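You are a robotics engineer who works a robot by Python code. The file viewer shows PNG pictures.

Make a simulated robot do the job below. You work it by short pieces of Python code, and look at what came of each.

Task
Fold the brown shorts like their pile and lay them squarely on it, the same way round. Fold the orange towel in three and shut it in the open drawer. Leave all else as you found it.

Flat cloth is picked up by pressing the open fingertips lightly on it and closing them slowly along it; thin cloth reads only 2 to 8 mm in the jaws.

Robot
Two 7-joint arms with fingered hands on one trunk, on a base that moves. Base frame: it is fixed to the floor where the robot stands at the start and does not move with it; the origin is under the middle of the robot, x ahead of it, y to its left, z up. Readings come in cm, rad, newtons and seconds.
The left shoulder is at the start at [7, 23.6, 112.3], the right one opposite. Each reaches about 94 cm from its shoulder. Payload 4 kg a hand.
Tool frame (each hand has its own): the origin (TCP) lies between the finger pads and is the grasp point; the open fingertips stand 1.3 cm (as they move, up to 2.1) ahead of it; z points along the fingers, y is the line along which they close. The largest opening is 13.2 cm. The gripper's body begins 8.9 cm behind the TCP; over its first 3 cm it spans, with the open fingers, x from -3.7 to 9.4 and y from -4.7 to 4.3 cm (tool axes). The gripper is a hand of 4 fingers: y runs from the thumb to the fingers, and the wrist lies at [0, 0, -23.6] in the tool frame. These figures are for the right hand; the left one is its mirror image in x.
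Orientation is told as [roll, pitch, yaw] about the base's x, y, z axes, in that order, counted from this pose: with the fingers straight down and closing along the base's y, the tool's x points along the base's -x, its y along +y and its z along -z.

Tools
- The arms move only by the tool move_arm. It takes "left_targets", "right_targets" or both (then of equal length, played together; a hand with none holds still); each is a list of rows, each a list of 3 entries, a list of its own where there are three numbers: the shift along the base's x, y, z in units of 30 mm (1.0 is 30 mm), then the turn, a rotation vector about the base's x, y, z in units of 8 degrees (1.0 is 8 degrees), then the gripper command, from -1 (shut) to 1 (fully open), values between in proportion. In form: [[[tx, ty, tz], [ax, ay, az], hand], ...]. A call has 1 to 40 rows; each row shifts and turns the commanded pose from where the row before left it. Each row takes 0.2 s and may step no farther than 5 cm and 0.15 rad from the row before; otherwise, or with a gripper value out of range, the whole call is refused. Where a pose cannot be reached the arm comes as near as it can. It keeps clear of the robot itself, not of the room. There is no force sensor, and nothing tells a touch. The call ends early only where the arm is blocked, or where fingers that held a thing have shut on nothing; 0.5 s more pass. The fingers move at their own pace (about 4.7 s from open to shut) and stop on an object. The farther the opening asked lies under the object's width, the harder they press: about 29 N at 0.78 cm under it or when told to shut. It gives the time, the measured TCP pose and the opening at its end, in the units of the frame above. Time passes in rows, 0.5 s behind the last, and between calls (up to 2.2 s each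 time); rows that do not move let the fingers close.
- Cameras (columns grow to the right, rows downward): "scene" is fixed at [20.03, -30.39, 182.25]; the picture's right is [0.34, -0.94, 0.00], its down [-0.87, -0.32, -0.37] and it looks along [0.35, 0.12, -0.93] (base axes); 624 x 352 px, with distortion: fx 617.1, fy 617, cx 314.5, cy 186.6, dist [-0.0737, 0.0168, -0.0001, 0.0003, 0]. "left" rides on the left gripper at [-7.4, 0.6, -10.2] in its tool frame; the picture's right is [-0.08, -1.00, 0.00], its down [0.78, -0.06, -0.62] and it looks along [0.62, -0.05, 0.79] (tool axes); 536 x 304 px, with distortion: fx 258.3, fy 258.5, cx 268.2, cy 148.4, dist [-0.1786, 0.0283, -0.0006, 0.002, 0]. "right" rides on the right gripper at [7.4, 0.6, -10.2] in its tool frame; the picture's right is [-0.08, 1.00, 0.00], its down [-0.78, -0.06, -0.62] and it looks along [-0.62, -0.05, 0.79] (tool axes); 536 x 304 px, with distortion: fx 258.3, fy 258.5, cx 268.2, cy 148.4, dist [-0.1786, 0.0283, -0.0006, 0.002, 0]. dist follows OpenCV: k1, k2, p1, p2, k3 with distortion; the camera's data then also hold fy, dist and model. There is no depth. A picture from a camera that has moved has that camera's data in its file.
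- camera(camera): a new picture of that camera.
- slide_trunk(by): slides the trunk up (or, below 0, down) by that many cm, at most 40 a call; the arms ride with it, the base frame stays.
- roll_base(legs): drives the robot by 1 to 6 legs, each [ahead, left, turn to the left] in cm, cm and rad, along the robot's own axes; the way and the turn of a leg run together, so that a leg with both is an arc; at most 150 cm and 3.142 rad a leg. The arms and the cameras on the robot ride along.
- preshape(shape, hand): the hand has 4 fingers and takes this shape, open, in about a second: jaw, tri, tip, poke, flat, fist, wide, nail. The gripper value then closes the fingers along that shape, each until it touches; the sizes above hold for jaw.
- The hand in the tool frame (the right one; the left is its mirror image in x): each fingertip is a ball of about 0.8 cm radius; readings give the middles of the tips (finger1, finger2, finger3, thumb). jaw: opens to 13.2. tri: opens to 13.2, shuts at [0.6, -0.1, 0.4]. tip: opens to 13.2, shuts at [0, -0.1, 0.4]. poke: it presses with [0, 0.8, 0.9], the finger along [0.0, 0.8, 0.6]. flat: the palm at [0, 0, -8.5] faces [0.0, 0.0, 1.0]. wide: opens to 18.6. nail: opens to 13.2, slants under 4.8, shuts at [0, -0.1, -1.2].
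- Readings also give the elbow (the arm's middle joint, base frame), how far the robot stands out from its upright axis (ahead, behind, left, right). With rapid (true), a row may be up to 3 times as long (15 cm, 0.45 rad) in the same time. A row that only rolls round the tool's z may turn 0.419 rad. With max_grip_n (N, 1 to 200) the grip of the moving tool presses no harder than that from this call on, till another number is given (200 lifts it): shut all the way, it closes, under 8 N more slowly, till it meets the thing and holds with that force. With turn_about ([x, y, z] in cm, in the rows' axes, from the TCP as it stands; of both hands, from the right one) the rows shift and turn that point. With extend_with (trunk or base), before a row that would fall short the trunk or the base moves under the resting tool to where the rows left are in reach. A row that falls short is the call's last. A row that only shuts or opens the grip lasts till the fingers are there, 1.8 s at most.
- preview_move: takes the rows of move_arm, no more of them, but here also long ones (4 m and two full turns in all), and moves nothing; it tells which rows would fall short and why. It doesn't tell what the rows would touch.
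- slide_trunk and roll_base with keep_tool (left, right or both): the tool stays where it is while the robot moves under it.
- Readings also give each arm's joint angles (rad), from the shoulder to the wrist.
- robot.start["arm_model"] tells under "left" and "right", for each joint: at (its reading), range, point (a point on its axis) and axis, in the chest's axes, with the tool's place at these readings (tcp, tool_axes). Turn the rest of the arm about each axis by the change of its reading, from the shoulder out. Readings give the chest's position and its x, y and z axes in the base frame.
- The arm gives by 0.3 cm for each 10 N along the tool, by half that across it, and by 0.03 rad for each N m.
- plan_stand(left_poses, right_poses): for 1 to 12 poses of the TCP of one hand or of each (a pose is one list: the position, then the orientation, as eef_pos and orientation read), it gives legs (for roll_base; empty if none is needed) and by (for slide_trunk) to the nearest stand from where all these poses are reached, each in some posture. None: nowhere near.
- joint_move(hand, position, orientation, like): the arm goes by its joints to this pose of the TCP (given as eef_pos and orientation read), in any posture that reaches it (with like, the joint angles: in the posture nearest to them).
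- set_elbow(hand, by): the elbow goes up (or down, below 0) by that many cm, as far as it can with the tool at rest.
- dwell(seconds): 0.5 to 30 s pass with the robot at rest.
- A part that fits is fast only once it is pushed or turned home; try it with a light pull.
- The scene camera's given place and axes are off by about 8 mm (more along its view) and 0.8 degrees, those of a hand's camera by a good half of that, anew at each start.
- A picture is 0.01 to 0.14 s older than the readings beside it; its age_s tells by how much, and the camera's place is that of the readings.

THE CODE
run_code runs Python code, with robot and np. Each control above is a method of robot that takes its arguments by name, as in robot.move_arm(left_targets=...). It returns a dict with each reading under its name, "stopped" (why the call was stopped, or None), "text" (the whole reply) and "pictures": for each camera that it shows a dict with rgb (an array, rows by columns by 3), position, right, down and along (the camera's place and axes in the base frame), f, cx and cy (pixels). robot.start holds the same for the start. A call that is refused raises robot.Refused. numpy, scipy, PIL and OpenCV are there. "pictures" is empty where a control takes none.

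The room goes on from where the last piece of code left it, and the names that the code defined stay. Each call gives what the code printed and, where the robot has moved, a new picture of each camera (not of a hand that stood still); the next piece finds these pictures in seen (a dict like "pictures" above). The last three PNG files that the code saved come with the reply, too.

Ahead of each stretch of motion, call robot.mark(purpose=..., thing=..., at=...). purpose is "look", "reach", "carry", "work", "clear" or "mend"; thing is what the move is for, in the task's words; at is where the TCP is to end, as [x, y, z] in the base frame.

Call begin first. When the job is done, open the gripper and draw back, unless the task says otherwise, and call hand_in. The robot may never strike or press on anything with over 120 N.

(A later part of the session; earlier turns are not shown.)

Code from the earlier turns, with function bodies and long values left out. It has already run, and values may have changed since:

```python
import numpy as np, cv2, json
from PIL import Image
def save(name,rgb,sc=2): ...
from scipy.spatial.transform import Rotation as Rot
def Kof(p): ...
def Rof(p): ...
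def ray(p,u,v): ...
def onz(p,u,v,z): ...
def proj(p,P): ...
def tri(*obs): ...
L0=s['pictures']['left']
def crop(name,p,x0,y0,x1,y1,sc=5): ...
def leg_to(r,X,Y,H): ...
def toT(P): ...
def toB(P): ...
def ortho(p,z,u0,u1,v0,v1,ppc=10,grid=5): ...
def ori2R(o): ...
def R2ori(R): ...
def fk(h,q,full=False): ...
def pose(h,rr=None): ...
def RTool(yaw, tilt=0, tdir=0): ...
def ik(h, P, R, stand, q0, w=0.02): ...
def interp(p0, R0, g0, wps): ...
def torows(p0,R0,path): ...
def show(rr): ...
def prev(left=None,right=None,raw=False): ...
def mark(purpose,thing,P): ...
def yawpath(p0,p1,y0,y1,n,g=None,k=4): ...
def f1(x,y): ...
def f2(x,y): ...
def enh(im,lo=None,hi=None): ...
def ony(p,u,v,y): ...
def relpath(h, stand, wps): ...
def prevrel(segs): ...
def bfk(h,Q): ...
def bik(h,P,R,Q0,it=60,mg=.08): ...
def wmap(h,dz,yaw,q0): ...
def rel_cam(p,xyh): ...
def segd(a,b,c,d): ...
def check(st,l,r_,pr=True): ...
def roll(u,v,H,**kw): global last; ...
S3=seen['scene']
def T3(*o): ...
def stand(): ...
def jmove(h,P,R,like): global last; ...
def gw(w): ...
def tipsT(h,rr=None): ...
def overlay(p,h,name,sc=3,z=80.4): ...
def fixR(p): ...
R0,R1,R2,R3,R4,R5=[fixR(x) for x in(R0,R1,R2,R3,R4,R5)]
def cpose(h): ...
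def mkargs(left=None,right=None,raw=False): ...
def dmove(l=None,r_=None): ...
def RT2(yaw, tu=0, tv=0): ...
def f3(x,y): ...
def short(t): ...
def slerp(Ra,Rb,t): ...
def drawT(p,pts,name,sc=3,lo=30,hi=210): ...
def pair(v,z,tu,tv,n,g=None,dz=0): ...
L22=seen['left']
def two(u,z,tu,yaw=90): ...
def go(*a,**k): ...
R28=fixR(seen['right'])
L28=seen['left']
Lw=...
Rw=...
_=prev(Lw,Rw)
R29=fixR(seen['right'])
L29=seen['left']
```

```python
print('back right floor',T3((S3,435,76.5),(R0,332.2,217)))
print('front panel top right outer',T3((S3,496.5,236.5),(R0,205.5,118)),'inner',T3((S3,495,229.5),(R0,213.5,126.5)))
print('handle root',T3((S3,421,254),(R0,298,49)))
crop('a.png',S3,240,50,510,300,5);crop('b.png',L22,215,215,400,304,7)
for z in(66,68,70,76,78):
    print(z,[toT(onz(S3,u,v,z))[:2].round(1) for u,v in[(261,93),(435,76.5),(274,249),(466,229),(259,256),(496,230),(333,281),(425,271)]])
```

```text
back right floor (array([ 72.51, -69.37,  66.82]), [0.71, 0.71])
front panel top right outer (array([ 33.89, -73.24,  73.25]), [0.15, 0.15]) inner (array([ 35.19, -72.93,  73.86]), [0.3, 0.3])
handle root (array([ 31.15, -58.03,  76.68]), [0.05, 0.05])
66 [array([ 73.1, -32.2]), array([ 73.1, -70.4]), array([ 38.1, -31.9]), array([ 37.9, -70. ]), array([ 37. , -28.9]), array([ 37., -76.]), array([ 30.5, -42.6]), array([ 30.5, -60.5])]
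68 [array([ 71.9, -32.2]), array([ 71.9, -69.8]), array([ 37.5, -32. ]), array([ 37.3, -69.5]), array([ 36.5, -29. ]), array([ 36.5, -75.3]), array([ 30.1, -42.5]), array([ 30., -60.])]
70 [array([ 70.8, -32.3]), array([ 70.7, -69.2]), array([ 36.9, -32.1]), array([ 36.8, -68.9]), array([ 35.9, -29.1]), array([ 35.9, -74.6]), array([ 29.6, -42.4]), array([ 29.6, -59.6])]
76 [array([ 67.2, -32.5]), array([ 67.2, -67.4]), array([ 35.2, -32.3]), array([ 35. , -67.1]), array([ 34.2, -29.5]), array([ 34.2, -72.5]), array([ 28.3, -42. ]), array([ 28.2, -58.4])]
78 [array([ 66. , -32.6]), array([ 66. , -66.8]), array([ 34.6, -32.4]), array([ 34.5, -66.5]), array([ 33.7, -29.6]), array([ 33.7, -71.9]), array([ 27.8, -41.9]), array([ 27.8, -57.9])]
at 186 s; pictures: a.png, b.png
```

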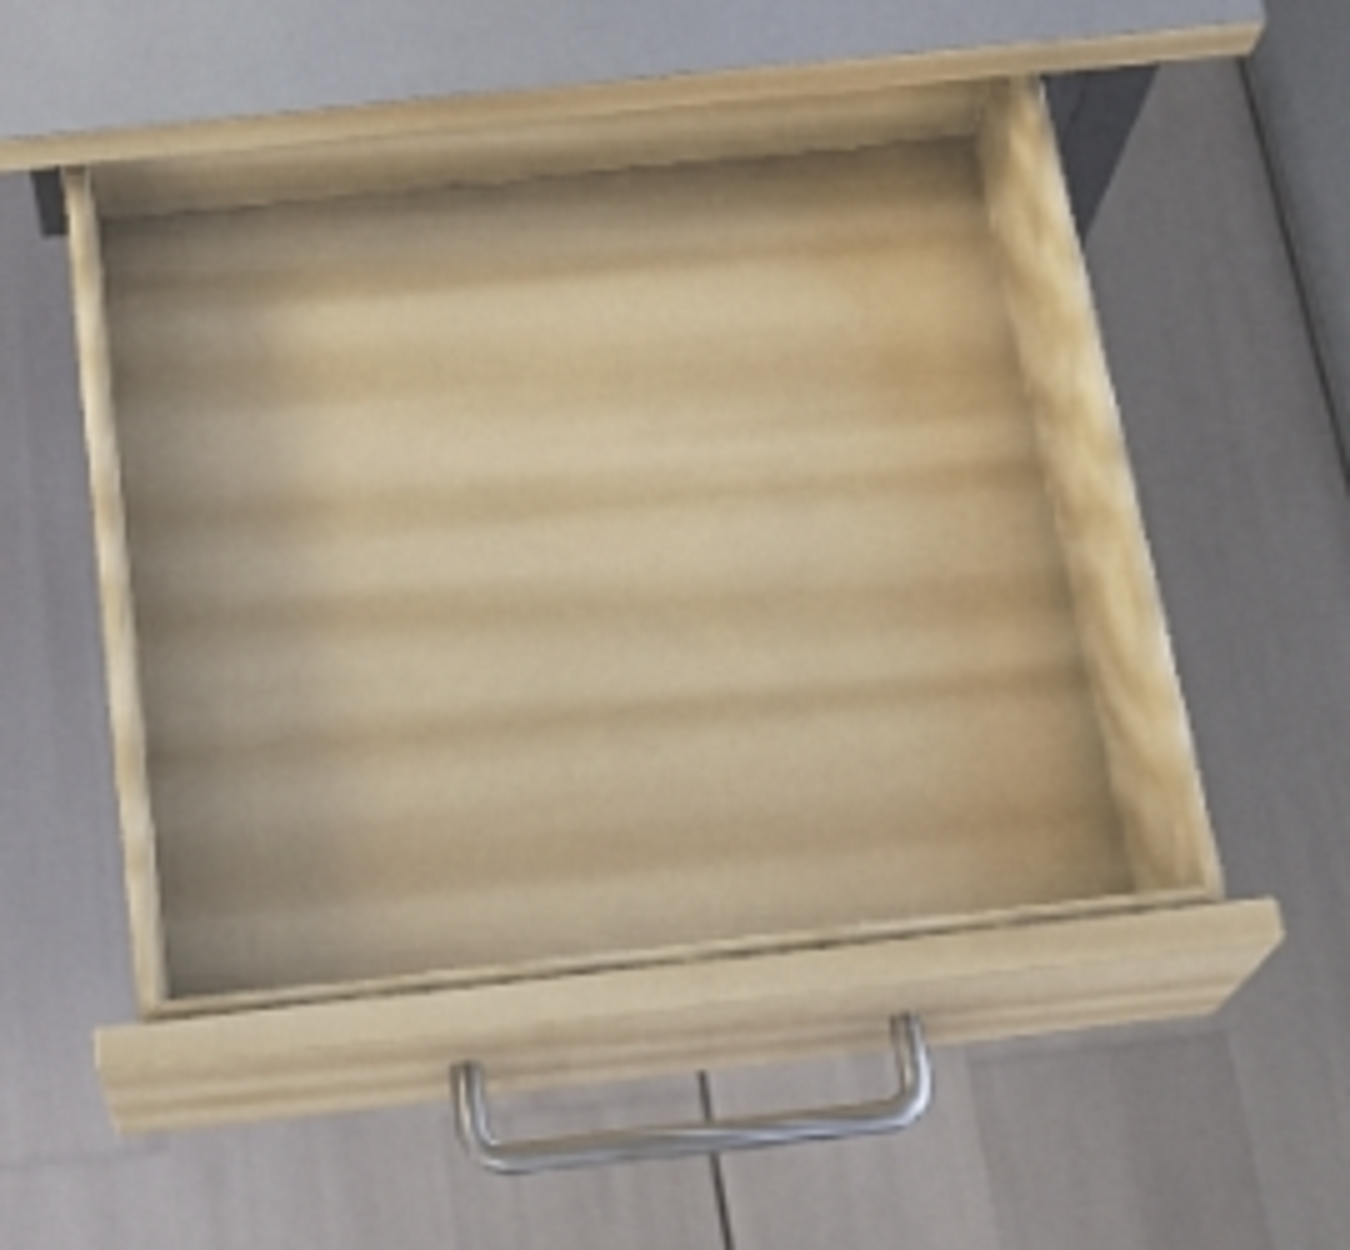

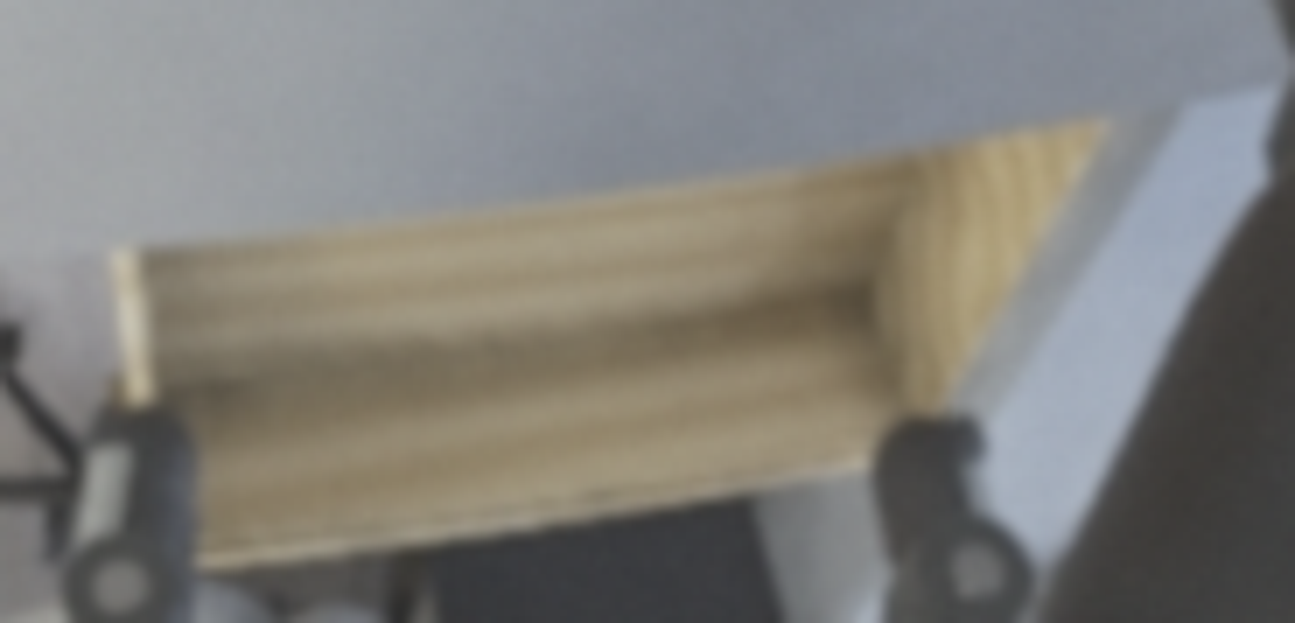

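```python
def two2(u,z,tu,vc=-51): return ([u,vc+8.1,z],RT2(90,tu,0)),([u,vc-8.1,z],RT2(90,tu,0))
for sD in[(10,-26,-22,125.5),(12,-28,-15,125.5),(14,-26,-25,125.5)]:
    segs=[(stand(),*two2(94.6,98,0,61)),(sD,*two2(60,98,0)),(sD,*two2(60,80,5)),(sD,*two2(48,69.5,15)),(sD,*two2(48,85,5))]
    print(sD,short(prevrel(segs)));check(sD,*two2(60,98,0));res=check(sD,*two2(48,69.5,15))
    Rs=Rot.from_euler('z',sD[2],degrees=True).as_matrix();print('  right elbow',Rs@res['right'][2][1]+[sD[0],sD[1],sD[3]])
Lw=[([93.8,69.2,87],RT2(90,0,0),gw(7.5),4),([94.6,69.1,83],None,None,3),([94.6,69.1,81.2],None,None,4)]
Rw=[([93.8,52.8,87],RT2(90,0,0),gw(7.5),4),([94.5,52.9,83.3],None,None,3),([94.5,52.9,81.6],None,None,4)]
_=prev(Lw,Rw)
if 'every row' in _['text']:
    mark('reach','orange towel, folded',[94.6,69.1,81.2])
    r=go(Lw,Rw)
```

```text
(10, -26, -22, 125.5) every row is in reach
(10, -26, -22, 125.5)  l rel [ 53.   3. -28.] q [ 1.98  0.17 -2.04  1.62 -1.16  0.39  0.24] e 0.0 | r rel [ 59. -12. -28.] q [ 1.95  0.31 -2.1   1.46 -1.21  0.41 -0.82] e 0.0 | gap 15
(10, -26, -22, 125.5)  l rel [ 42.  -1. -56.] q [ 1.18  0.02 -1.96  1.53 -1.26 -0.62  0.37] e 0.0 | r rel [ 48. -16. -56.] q [ 0.97  0.74 -1.61  1.74 -0.9  -0.61 -1.19] e 0.0 | gap 16
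  right elbow [ 20.65 -78.34 109.91]
(12, -28, -15, 125.5) every row is in reach
(12, -28, -15, 125.5)  l rel [ 50.  -2. -28.] q [ 1.98  0.07 -2.02  1.61 -1.14  0.4   0.23] e 0.0 | r rel [ 54. -18. -28.] q [ 1.99  0.52 -2.09  1.71 -1.22  0.32 -0.68] e 0.0 | gap 15
(12, -28, -15, 125.5)  l rel [ 39.  -5. -56.] q [ 1.15 -0.07 -1.96  1.52 -1.28 -0.65  0.33] e 0.0 | r rel [ 43. -21. -56.] q [ 0.88  0.89 -1.58  1.9  -0.86 -0.7  -1.12] e 0.0 | gap 16
  right elbow [ 23.8  -81.41 110.16]
(14, -26, -25, 125.5) every row is in reach
(14, -26, -25, 125.5)  l rel [ 49.   4. -28.] q [ 2.01  0.24 -2.02  1.79 -1.15  0.34  0.39] e 0.0 | r rel [ 56. -11. -28.] q [ 1.97  0.33 -2.08  1.6  -1.19  0.37 -0.77] e 0.0 | gap 15
(14, -26, -25, 125.5)  l rel [ 38.  -1. -56.] q [ 1.2  -0.02 -2.04  1.62 -1.28 -0.61  0.57] e 0.0 | r rel [ 45. -16. -56.] q [ 0.94  0.76 -1.61  1.82 -0.9  -0.66 -1.21] e 0.0 | gap 15
  right elbow [ 20.82 -78.98 109.43]
every row is in reach
left fingertips at the last pose, as now bent (base frame): [[49.7, 104.1, 80.8], [50.8, 102.0, 80.8], [51.8, 100.0, 80.8], [58.1, 105.6, 80.9]]
right fingertips at the last pose, as now bent (base frame): [[58.8, 85.4, 81.1], [57.8, 87.4, 81.1], [56.8, 89.5, 81.1], [65.1, 91.0, 81.2]]
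left aim-measured [ 0.03  0.03 -0.42]
right aim-measured [ 0.03 -0.06 -0.54]
t 188.8 stopped None
left [94.57 69.07 81.62] ori [-0.52  0.17 90.  ] w 7.41 q [ 1.62  0.4  -2.07  1.51 -1.09  0.07 -0.59] elb [ 76.34  87.16 125.8 ]
   tips [[-2.27, 4.62, 0.48], [0.03, 4.54, 0.51], [2.25, 4.52, 0.47], [0.03, -4.66, 0.27]]
right [94.47 52.96 82.14] ori [-0.23 -0.23 90.11] w 7.38 q [ 1.62  0.13 -2.05  1.45 -1.1   0.1  -0.09] elb [ 86.5   28.33 126.  ]
   tips [[2.3, 4.49, 0.51], [0.06, 4.58, 0.61], [-2.28, 4.43, 0.54], [-0.03, -4.74, 0.28]]
base [41.34 47.13] 8.3 chest z 125.53
at 189 s; pictures: scene, right, left
```

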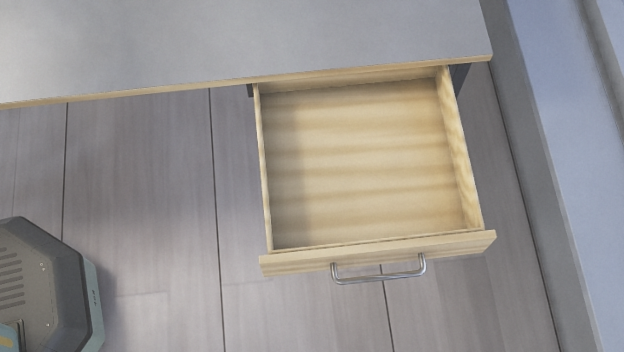

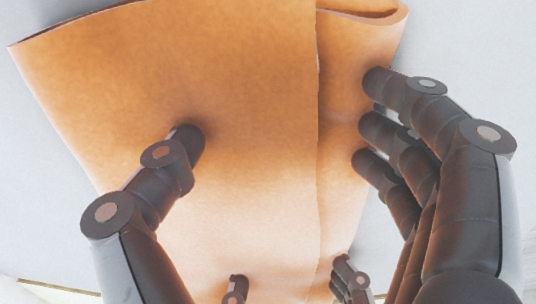

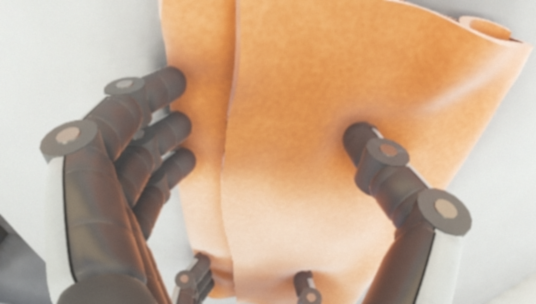

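```python
mark('carry','orange towel to the drawer',[97,69.1,87])
w=[([0,0,.1],None,1),([1.2,0,.1],-1,17),([1.2,0,.1],-1,3),([3,0,6],None,6)]
r=go(*dmove(w,w))
```

```text
left aim-measured [ 0.14  0.19 -0.02]
right aim-measured [ 0.1  -0.05  0.03]
t 198.8 stopped None
left [97.43 68.88 87.22] ori [ 0.    0.4  89.71] w 2.08 q [ 1.7   0.37 -2.03  1.45 -1.17  0.17 -0.63] elb [ 76.63  86.2  129.  ]
   tips [[-2.32, 1.44, 0.31], [0.01, 1.84, 0.48], [2.3, 1.52, 0.33], [-0.02, -1.19, -0.09]]
right [97.37 53.02 87.57] ori [-0.11 -0.29 89.82] w 1.89 q [ 1.71  0.13 -2.02  1.41 -1.16  0.2  -0.14] elb [ 86.39  28.3  129.4 ]
   tips [[2.32, 1.52, 0.34], [-0.01, 1.73, 0.36], [-2.25, 1.32, 0.4], [-0.04, -1.17, -0.06]]
base [41.34 47.13] 8.3 chest z 126.01
at 199 s; pictures: scene, right, left
```

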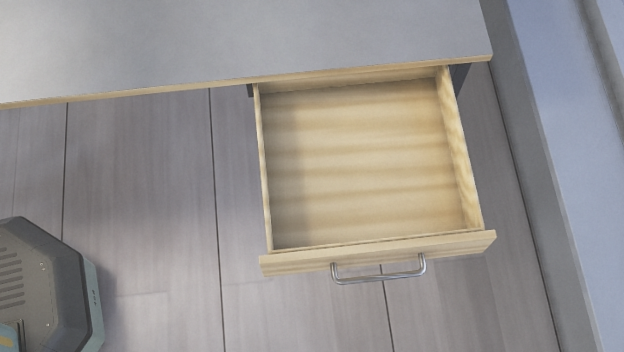

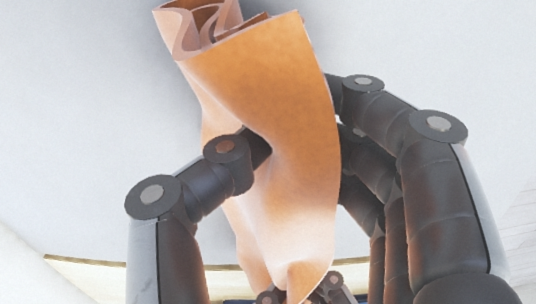

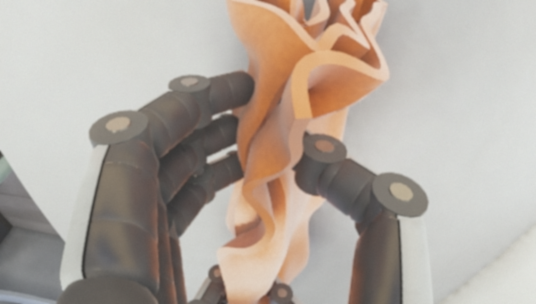

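```python
R30=fixR(seen['right']);L30=seen['left']
crop('a.png',R30,130,0,400,304,4);crop('b.png',L30,150,0,420,304,4)
# window line from the scene picture
for z in(0,10,20,40): print(z,[toT(onz(S3,u,v,z))[:2].round(1) for u,v in[(502,110),(550,300),(525,100),(590,330),(575,10)]])
for sD in[(10,-14,-35,125.5),(14,-12,-40,125.5),(6,-16,-30,125.5),(16,-10,-45,125.5)]:
    segs=[(stand(),*two2(100,98,0,61)),(sD,*two2(60,98,0)),(sD,*two2(60,80,5)),(sD,*two2(48,69.5,15)),(sD,*two2(48,85,5))]
    print(sD,short(prevrel(segs)));res=check(sD,*two2(48,69.5,15))
    Rs=Rot.from_euler('z',sD[2],degrees=True).as_matrix();print('  right elbow',Rs@res['right'][2][1]+[sD[0],sD[1],sD[3]])
```

```text
0 [array([  96.7, -110. ]), array([  32. , -110.2]), array([  99.7, -118.7]), array([  21.8, -120. ]), array([ 134.6, -146.5])]
10 [array([  91.7, -105.9]), array([  30.5, -106.1]), array([  94.4, -114.2]), array([  20.8, -115.4]), array([ 127.5, -140.5])]
20 [array([  86.6, -101.8]), array([  29. , -102.1]), array([  89.2, -109.6]), array([  19.9, -110.8]), array([ 120.3, -134.4])]
40 [array([ 76.5, -93.7]), array([ 26. , -93.9]), array([  78.8, -100.6]), array([  18. , -101.6]), array([ 106.1, -122.3])]
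(10, -14, -35, 125.5) every row is in reach
(10, -14, -35, 125.5)  l rel [ 48.  -2. -56.] q [ 1.17 -0.04 -1.88  1.25 -1.27 -0.54  0.37] e 0.0 | r rel [ 57. -15. -56.] q [ 1.09  0.58 -1.64  1.39 -0.88 -0.35 -1.52] e 0.0 | gap 16
  right elbow [ 14.82 -66.02 111.22]
(14, -12, -40, 125.5) every row is in reach
(14, -12, -40, 125.5)  l rel [ 46.  -2. -56.] q [ 1.19 -0.06 -1.93  1.29 -1.28 -0.5   0.54] e 0.0 | r rel [ 56. -14. -56.] q [ 1.09  0.58 -1.65  1.4  -0.88 -0.33 -1.59] e 0.0 | gap 16
  right elbow [ 14.43 -64.2  111.26]
(6, -16, -30, 125.5) every row is in reach
(6, -16, -30, 125.5)  l rel [ 50.  -2. -56.] q [ 1.14 -0.03 -1.81  1.18 -1.25 -0.57  0.18] e 0.0 | r rel [ 58. -16. -56.] q [ 1.09  0.58 -1.63  1.36 -0.88 -0.36 -1.46] e 0.0 | gap 16
  right elbow [ 15.26 -67.46 111.25]
(16, -10, -45, 125.5) every row is in reach
(16, -10, -45, 125.5)  l rel [ 46.  -1. -56.] q [ 1.21 -0.05 -1.96  1.3  -1.29 -0.47  0.64] e 0.0 | r rel [ 57. -12. -56.] q [ 1.11  0.51 -1.67  1.33 -0.88 -0.29 -1.66] e 0.0 | gap 16
  right elbow [ 14.15 -61.43 111.38]
at 199 s; pictures: scene, a.png, b.png
```

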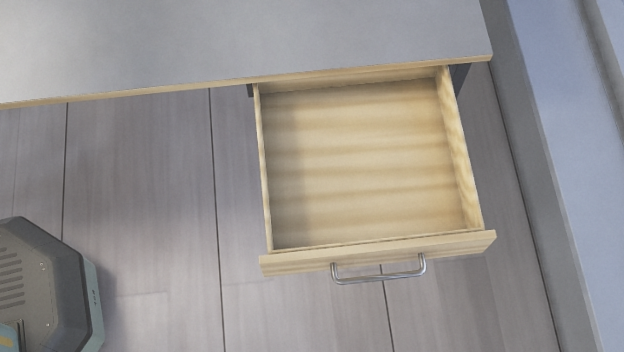

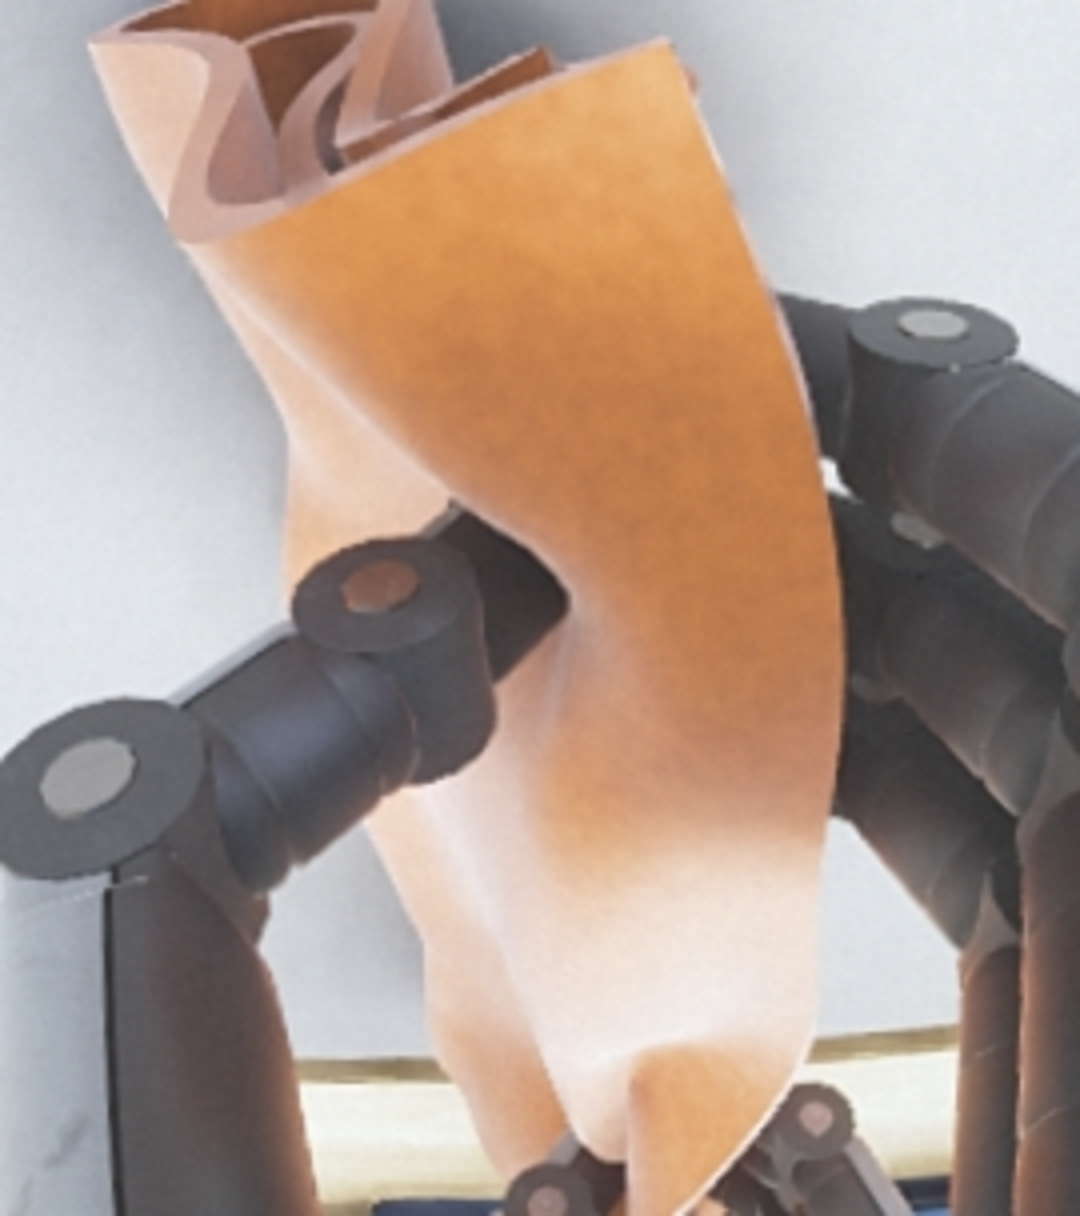

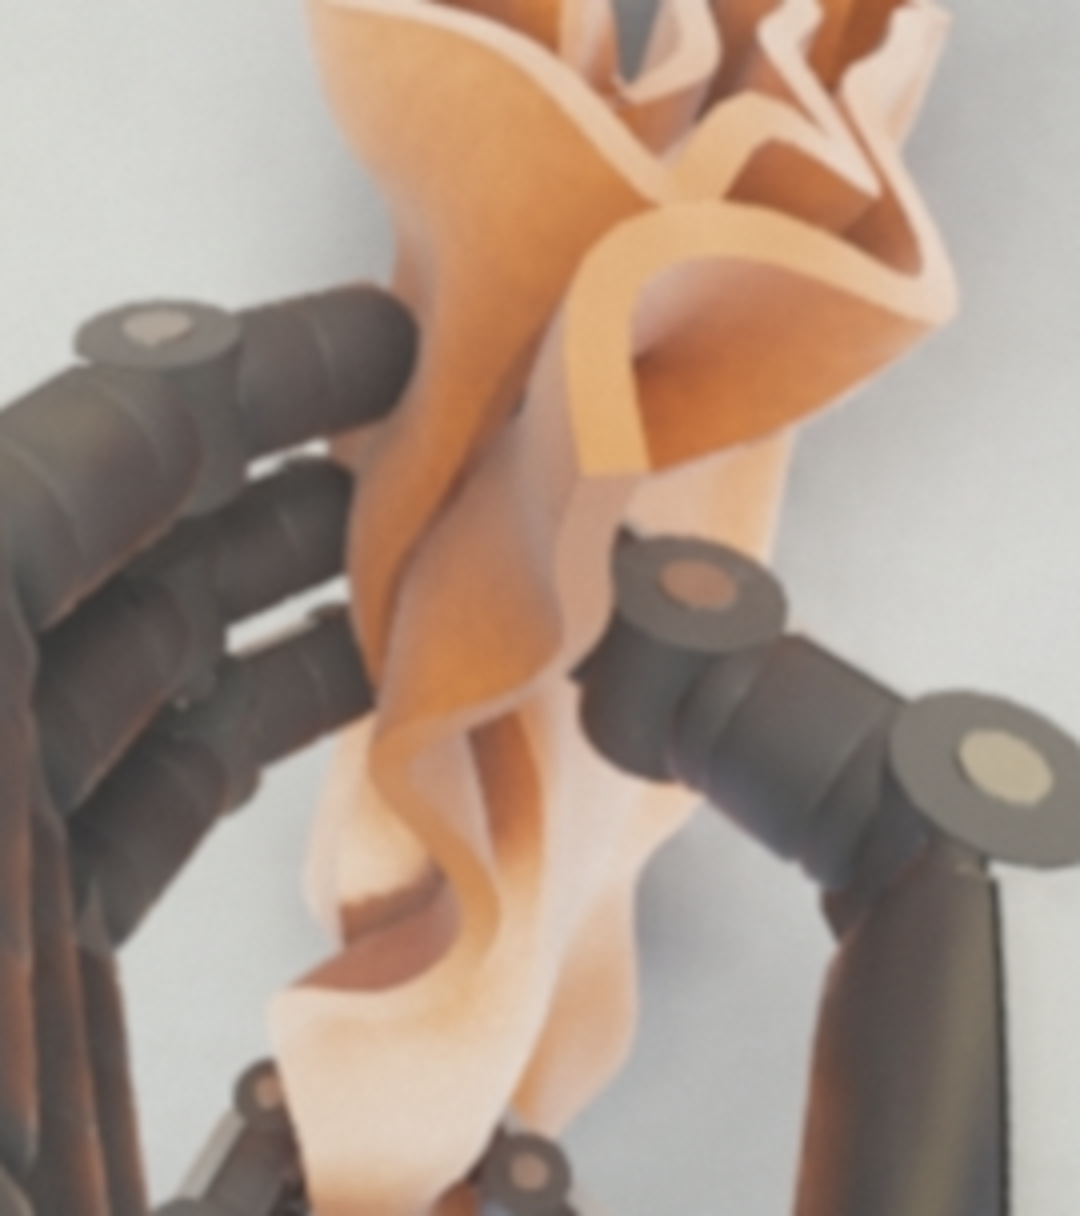

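```python
obs=[toT(onz(L0,u,v,0))[:2].round(0) for u,v in[(342,221),(323,250),(391,217),(475,213),(460,219)]];print('chair, cabinet',obs)
sD=(10,-46,0,125.6)
near=min(np.linalg.norm(o-np.array(sD[:2])) for o in obs);print('nearest',near)
a,b=two2(60,96,0)
(pL,RLe,_),=relpath('left',sD,[a]);(pR,RRe,_),=relpath('right',sD,[b]);print(pL,pR)
pl,_=cpose('left');pr,_=cpose('right')
Lw=[(pl+[1,0,7],None,None,5),(pL,RLe,None,9)];Rw=[(pr+[1,0,7],None,None,5),(pR,RRe,None,9)]
_=prev(Lw,Rw)
print(short(prevrel([(sD,*two2(60,96,0)),(sD,*two2(58,77,5)),(sD,*two2(49,70,20)),(sD,*two2(47,85,5))])))
res=check(sD,*two2(49,70,20));print('elbow v',res['right'][2][1][1]+sD[1])
if 'every row' in _['text'] and near>45:
    mark('carry','orange towel to the drawer',[60,-51,96])
    r=go(Lw,Rw);r=roll(*sD[:3])
```

```text
chair, cabinet [array([-86., -13.]), array([-118.,    7.]), array([-96., -45.]), array([-125., -109.]), array([-126.,  -97.])]
nearest 101.51354589413178
[90.36 57.46 96.41] [92.71 41.43 96.41]
every row is in reach
left fingertips at the last pose, as now bent (base frame): [[53.3, 92.8, 96.1], [54.2, 90.7, 95.9], [55.7, 89.0, 96.0], [56.6, 92.4, 96.5]]
right fingertips at the last pose, as now bent (base frame): [[65.0, 75.3, 96.0], [63.5, 77.1, 96.0], [62.5, 79.2, 96.0], [65.9, 78.7, 96.4]]
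every row is in reach
(10, -46, 0, 125.6)  l rel [ 39.   3. -56.] q [ 1.06  0.28 -1.88  1.81 -1.21 -0.93 -0.08] e 0.0 | r rel [ 39. -13. -56.] q [ 0.86  0.67 -1.66  1.97 -1.02 -1.02 -0.54] e 0.0 | gap 16
elbow v -88.6282085450845
left aim-measured [-0.13  0.09  0.03]
right aim-measured [-0.02  0.    0.08]
t 202.2 stopped None
left [90.49 57.37 96.38] ori [-0.17  0.   97.9 ] w 2.01 q [ 1.89  0.24 -1.93  1.74 -1.24  0.25 -0.08] elb [ 77.04  81.59 135.9 ]
   tips [[-2.32, 1.44, 0.31], [0.01, 1.84, 0.48], [2.3, 1.52, 0.33], [0.02, -1.0, -0.13]]
right [92.73 41.43 96.33] ori [ 0.11 -0.34 98.13] w 1.86 q [ 1.92  0.51 -1.98  1.89 -1.25  0.21 -0.21] elb [ 83.86  15.24 135.68]
   tips [[2.32, 1.52, 0.34], [-0.01, 1.73, 0.36], [-2.25, 1.32, 0.4], [0.07, -1.12, 0.04]]
base [41.34 47.13] 8.3 chest z 126.1
leg [-38.07 -90.68  -0.15]
t 208.0 stopped None
left [ 60.29 -42.46  96.39] ori [-0.06 -0.23 91.37] w 1.8 q [ 1.89  0.23 -1.93  1.74 -1.24  0.25 -0.07] elb [ 49.79 -16.8  135.88]
   tips [[-2.34, 1.37, 0.43], [0.01, 1.84, 0.48], [2.3, 1.52, 0.33], [0.05, -1.02, 0.02]]
right [ 60.43 -58.57  96.36] ori [ 0.11 -0.23 91.43] w 1.8 q [ 1.92  0.51 -1.98  1.89 -1.25  0.21 -0.22] elb [ 48.51 -83.5  135.71]
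   tips [[2.31, 1.39, 0.33], [0.01, 1.72, 0.47], [-2.25, 1.32, 0.4], [0.07, -1.12, 0.04]]
base [ 10.51 -46.25] 1.2 chest z 126.09
at 208 s; pictures: scene, right, left
```

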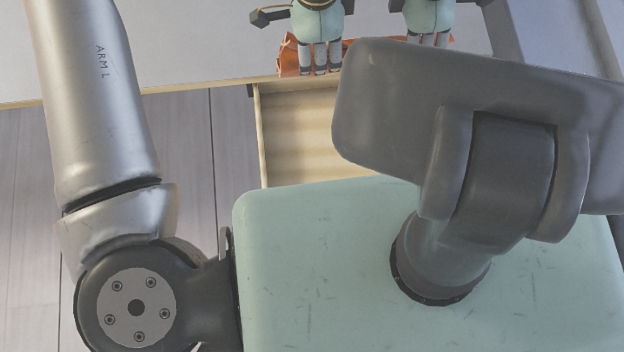

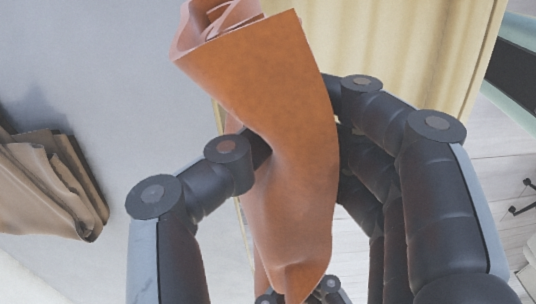

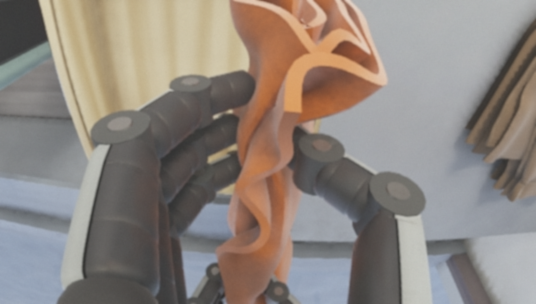

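```python
R31=fixR(seen['right']);L31=seen['left']
def box(z,u0=35.5,u1=72,v0=-69.7,v1=-32.3): return [[u0,v0,z],[u0,v1,z],[u1,v1,z],[u1,v0,z],[u0,v0,z]]
drawT(R31,[(box(76),(255,0,0)),(box(67),(0,255,0))],'a.png',lo=90,hi=220);drawT(L31,[(box(76),(255,0,0)),(box(67),(0,255,0))],'b.png',lo=90,hi=220)
drawT(R0,[(box(76),(255,0,0)),(box(67),(0,255,0))],'c.png',lo=60,hi=230)
```

```text
at 208 s; pictures: a.png, b.png, c.png
```

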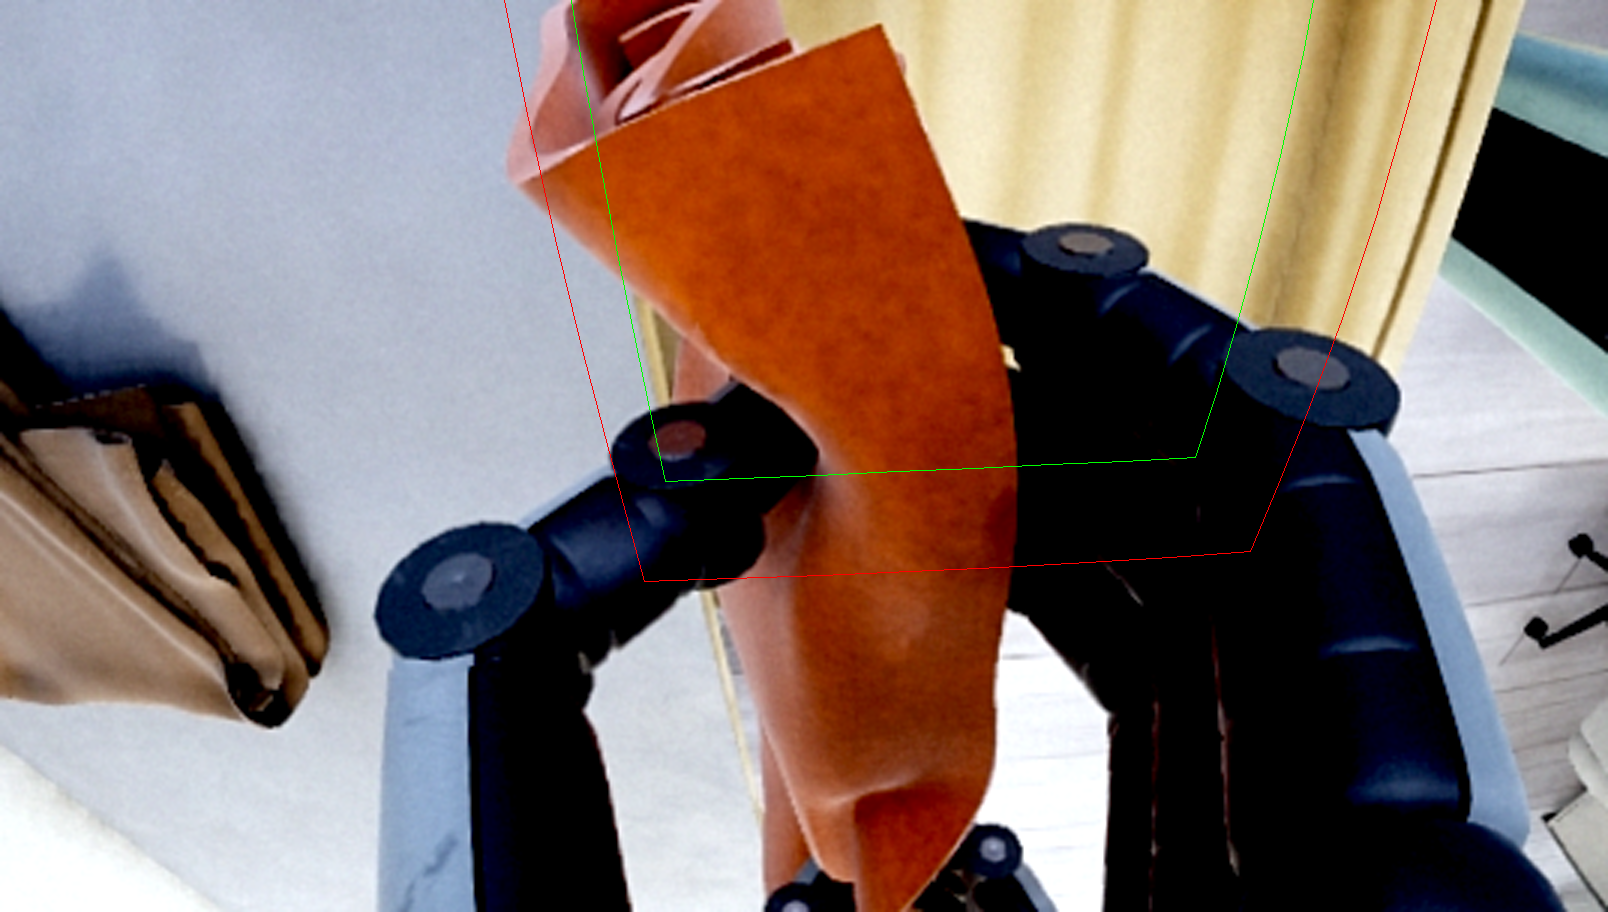

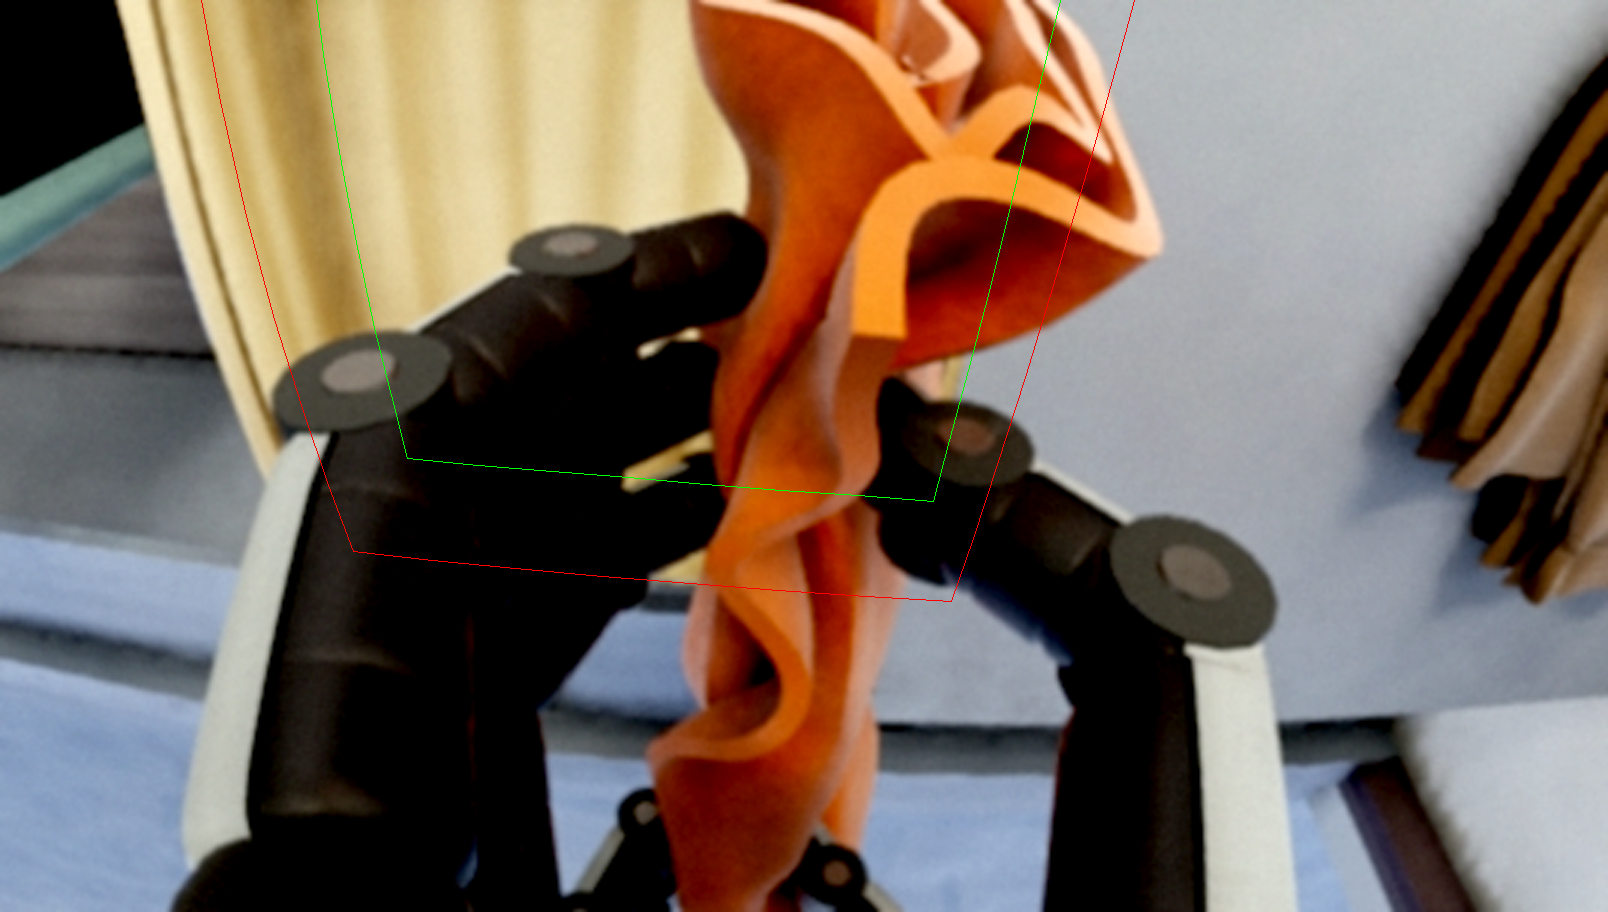

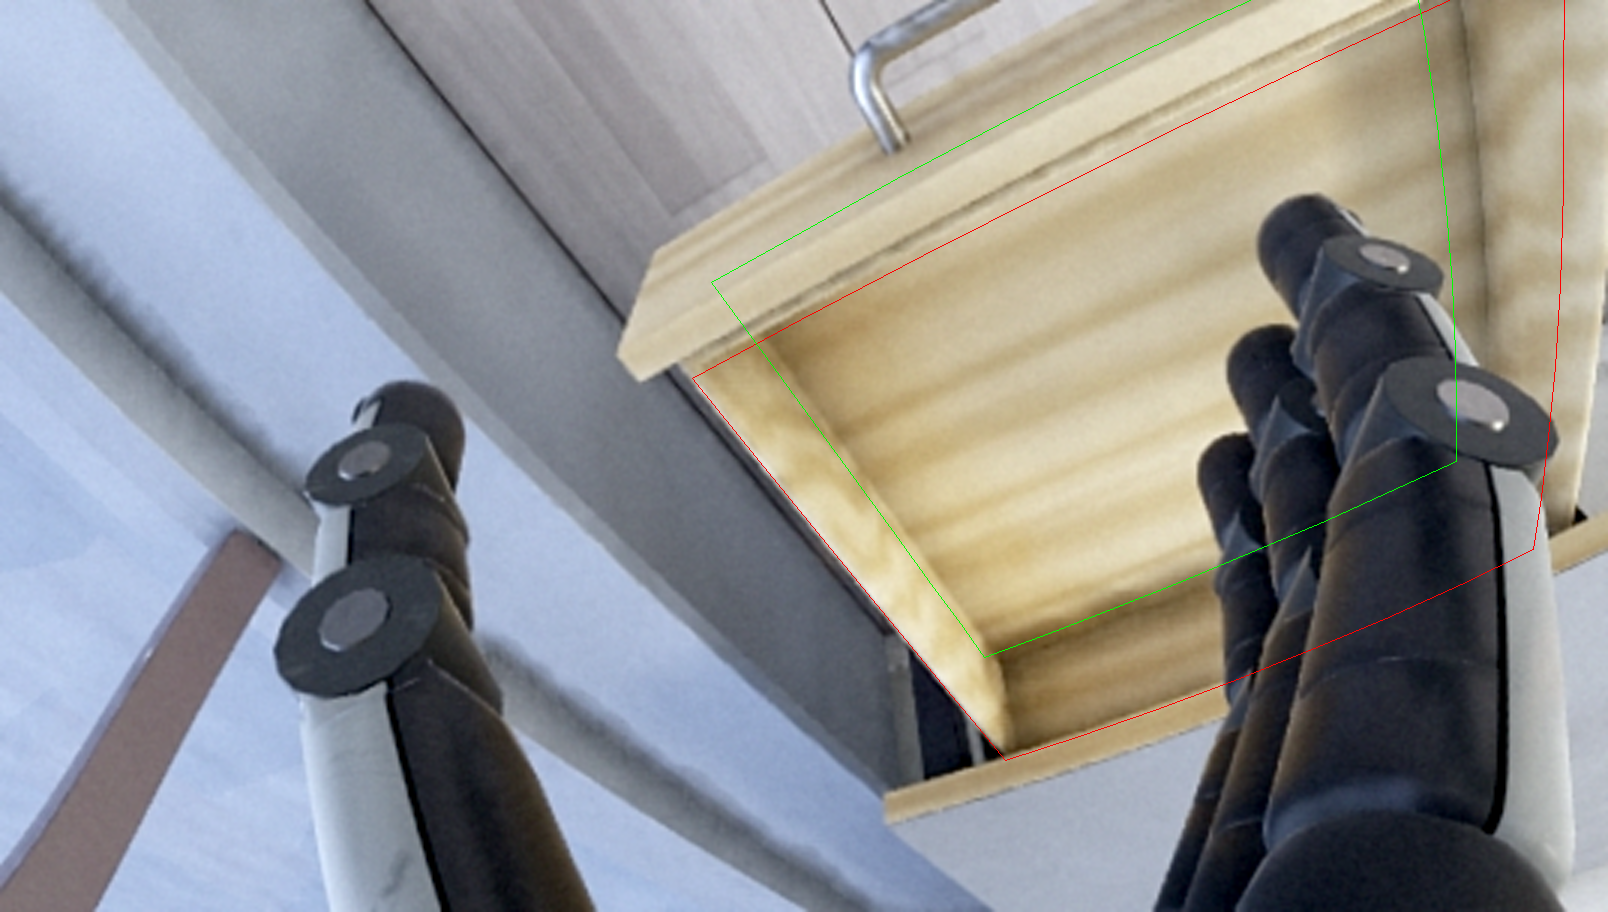

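```python
def pair2(u,z,tu,n,g=None): return ([u,-42,z-.15],RT2(90,tu,0),g,n),([u,-58.05,z+.15],RT2(90,tu,0),g,n)
W=[pair2(59.3,82,10,6),pair2(58.8,77,12,3),pair2(54.3,72.5,7,5),pair2(51.2,70.2,1,4),pair2(50.7,68.3,0,5)]
Lw=[w[0] for w in W];Rw=[w[1] for w in W]
_=prev(Lw,Rw)
if 'every row' in _['text']:
    mark('carry','orange towel into the drawer',[50.7,-42,68.2])
    r=go(Lw,Rw)
```

```text
every row is in reach
left fingertips at the last pose, as now bent (base frame): [[61.7, -13.7, 67.8], [62.3, -15.9, 67.7], [63.5, -17.9, 67.8], [64.9, -14.7, 68.2]]
right fingertips at the last pose, as now bent (base frame): [[70.8, -32.2, 68.0], [69.5, -30.3, 67.9], [68.8, -28.1, 68.0], [72.0, -29.1, 68.4]]
left aim-measured [-0.58  0.2  -2.07]
right aim-measured [-0.78 -0.36 -2.31]
t 213.0 stopped stopped in row 23 (right hand): the arm was blocked; the commanded pose is now the measured one
left [ 51.28 -42.2   70.22] ori [-0.4  0.4 90. ] w 1.83 q [ 1.41  0.15 -2.2   1.66 -0.92 -0.23 -0.1 ] elb [ 50.8  -19.31 118.71]
   tips [[-2.35, 1.33, 0.4], [0.01, 1.84, 0.48], [2.34, 1.54, 0.34], [0.04, -0.92, -0.1]]
right [ 51.48 -57.69  70.76] ori [-0.92  0.11 90.28] w 1.67 q [ 1.4   0.41 -2.17  1.8  -0.94 -0.32 -0.21] elb [ 50.22 -80.77 118.69]
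   tips [[2.31, 1.39, 0.33], [-0.02, 1.59, 0.43], [-2.31, 1.26, 0.37], [0.07, -1.12, 0.04]]
base [ 10.52 -46.25] 1.2 chest z 126.07
['stopped in row 23 (right hand): the arm was blocked; the commanded pose is now the measured one']
at 213 s; pictures: scene, right, left
```

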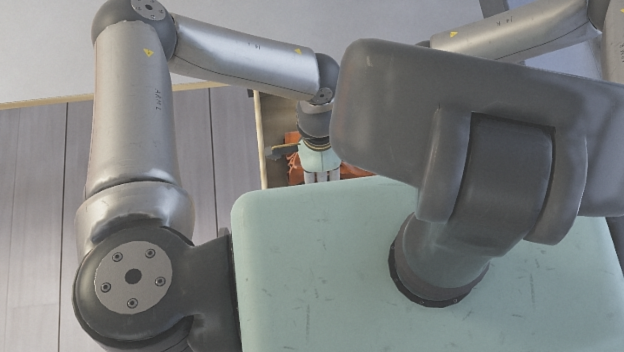

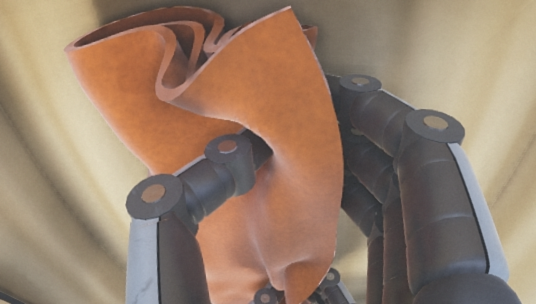

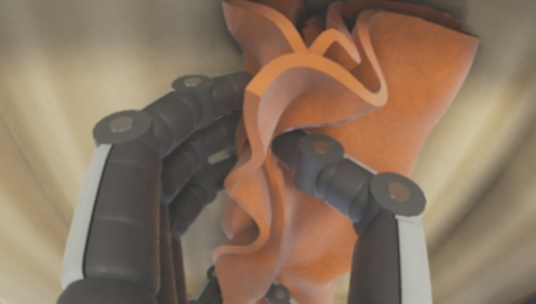

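```python
import inspect
pl=robot.camera(camera='left')['pictures']['left']
pr=robot.camera(camera='right')['pictures']['right']
ps=robot.camera(camera='scene')['pictures']['scene']
from PIL import Image
for n,p in (('l',pl),('r',pr),('s',ps)):
    im=Image.fromarray(p['rgb']); im=im.resize((im.width*2,im.height*2),Image.LANCZOS); im.save(f'/tmp/now_{n}.png')
print(pose('left'),pose('right'))
print(tipsT('left'),tipsT('right'))
```

```text
(array([ 51.28, -42.2 ,  70.22]), array([[-0.  , -1.  ,  0.01],
       [-1.  ,  0.  , -0.01],
       [ 0.01, -0.01, -1.  ]])) (array([ 51.48, -57.69,  70.76]), array([[ 0.  , -1.  ,  0.02],
       [-1.  , -0.  , -0.  ],
       [ 0.  , -0.02, -1.  ]]))
[[ 49.95 -39.85  69.79]
 [ 49.44 -42.21  69.73]
 [ 49.74 -44.54  69.89]
 [ 52.2  -42.23  70.33]] [[ 50.1  -60.01  70.41]
 [ 49.89 -57.68  70.3 ]
 [ 50.21 -55.39  70.37]
 [ 52.6  -57.76  70.74]]
at 213 s; pictures: now_l.png, now_r.png, now_s.png
```

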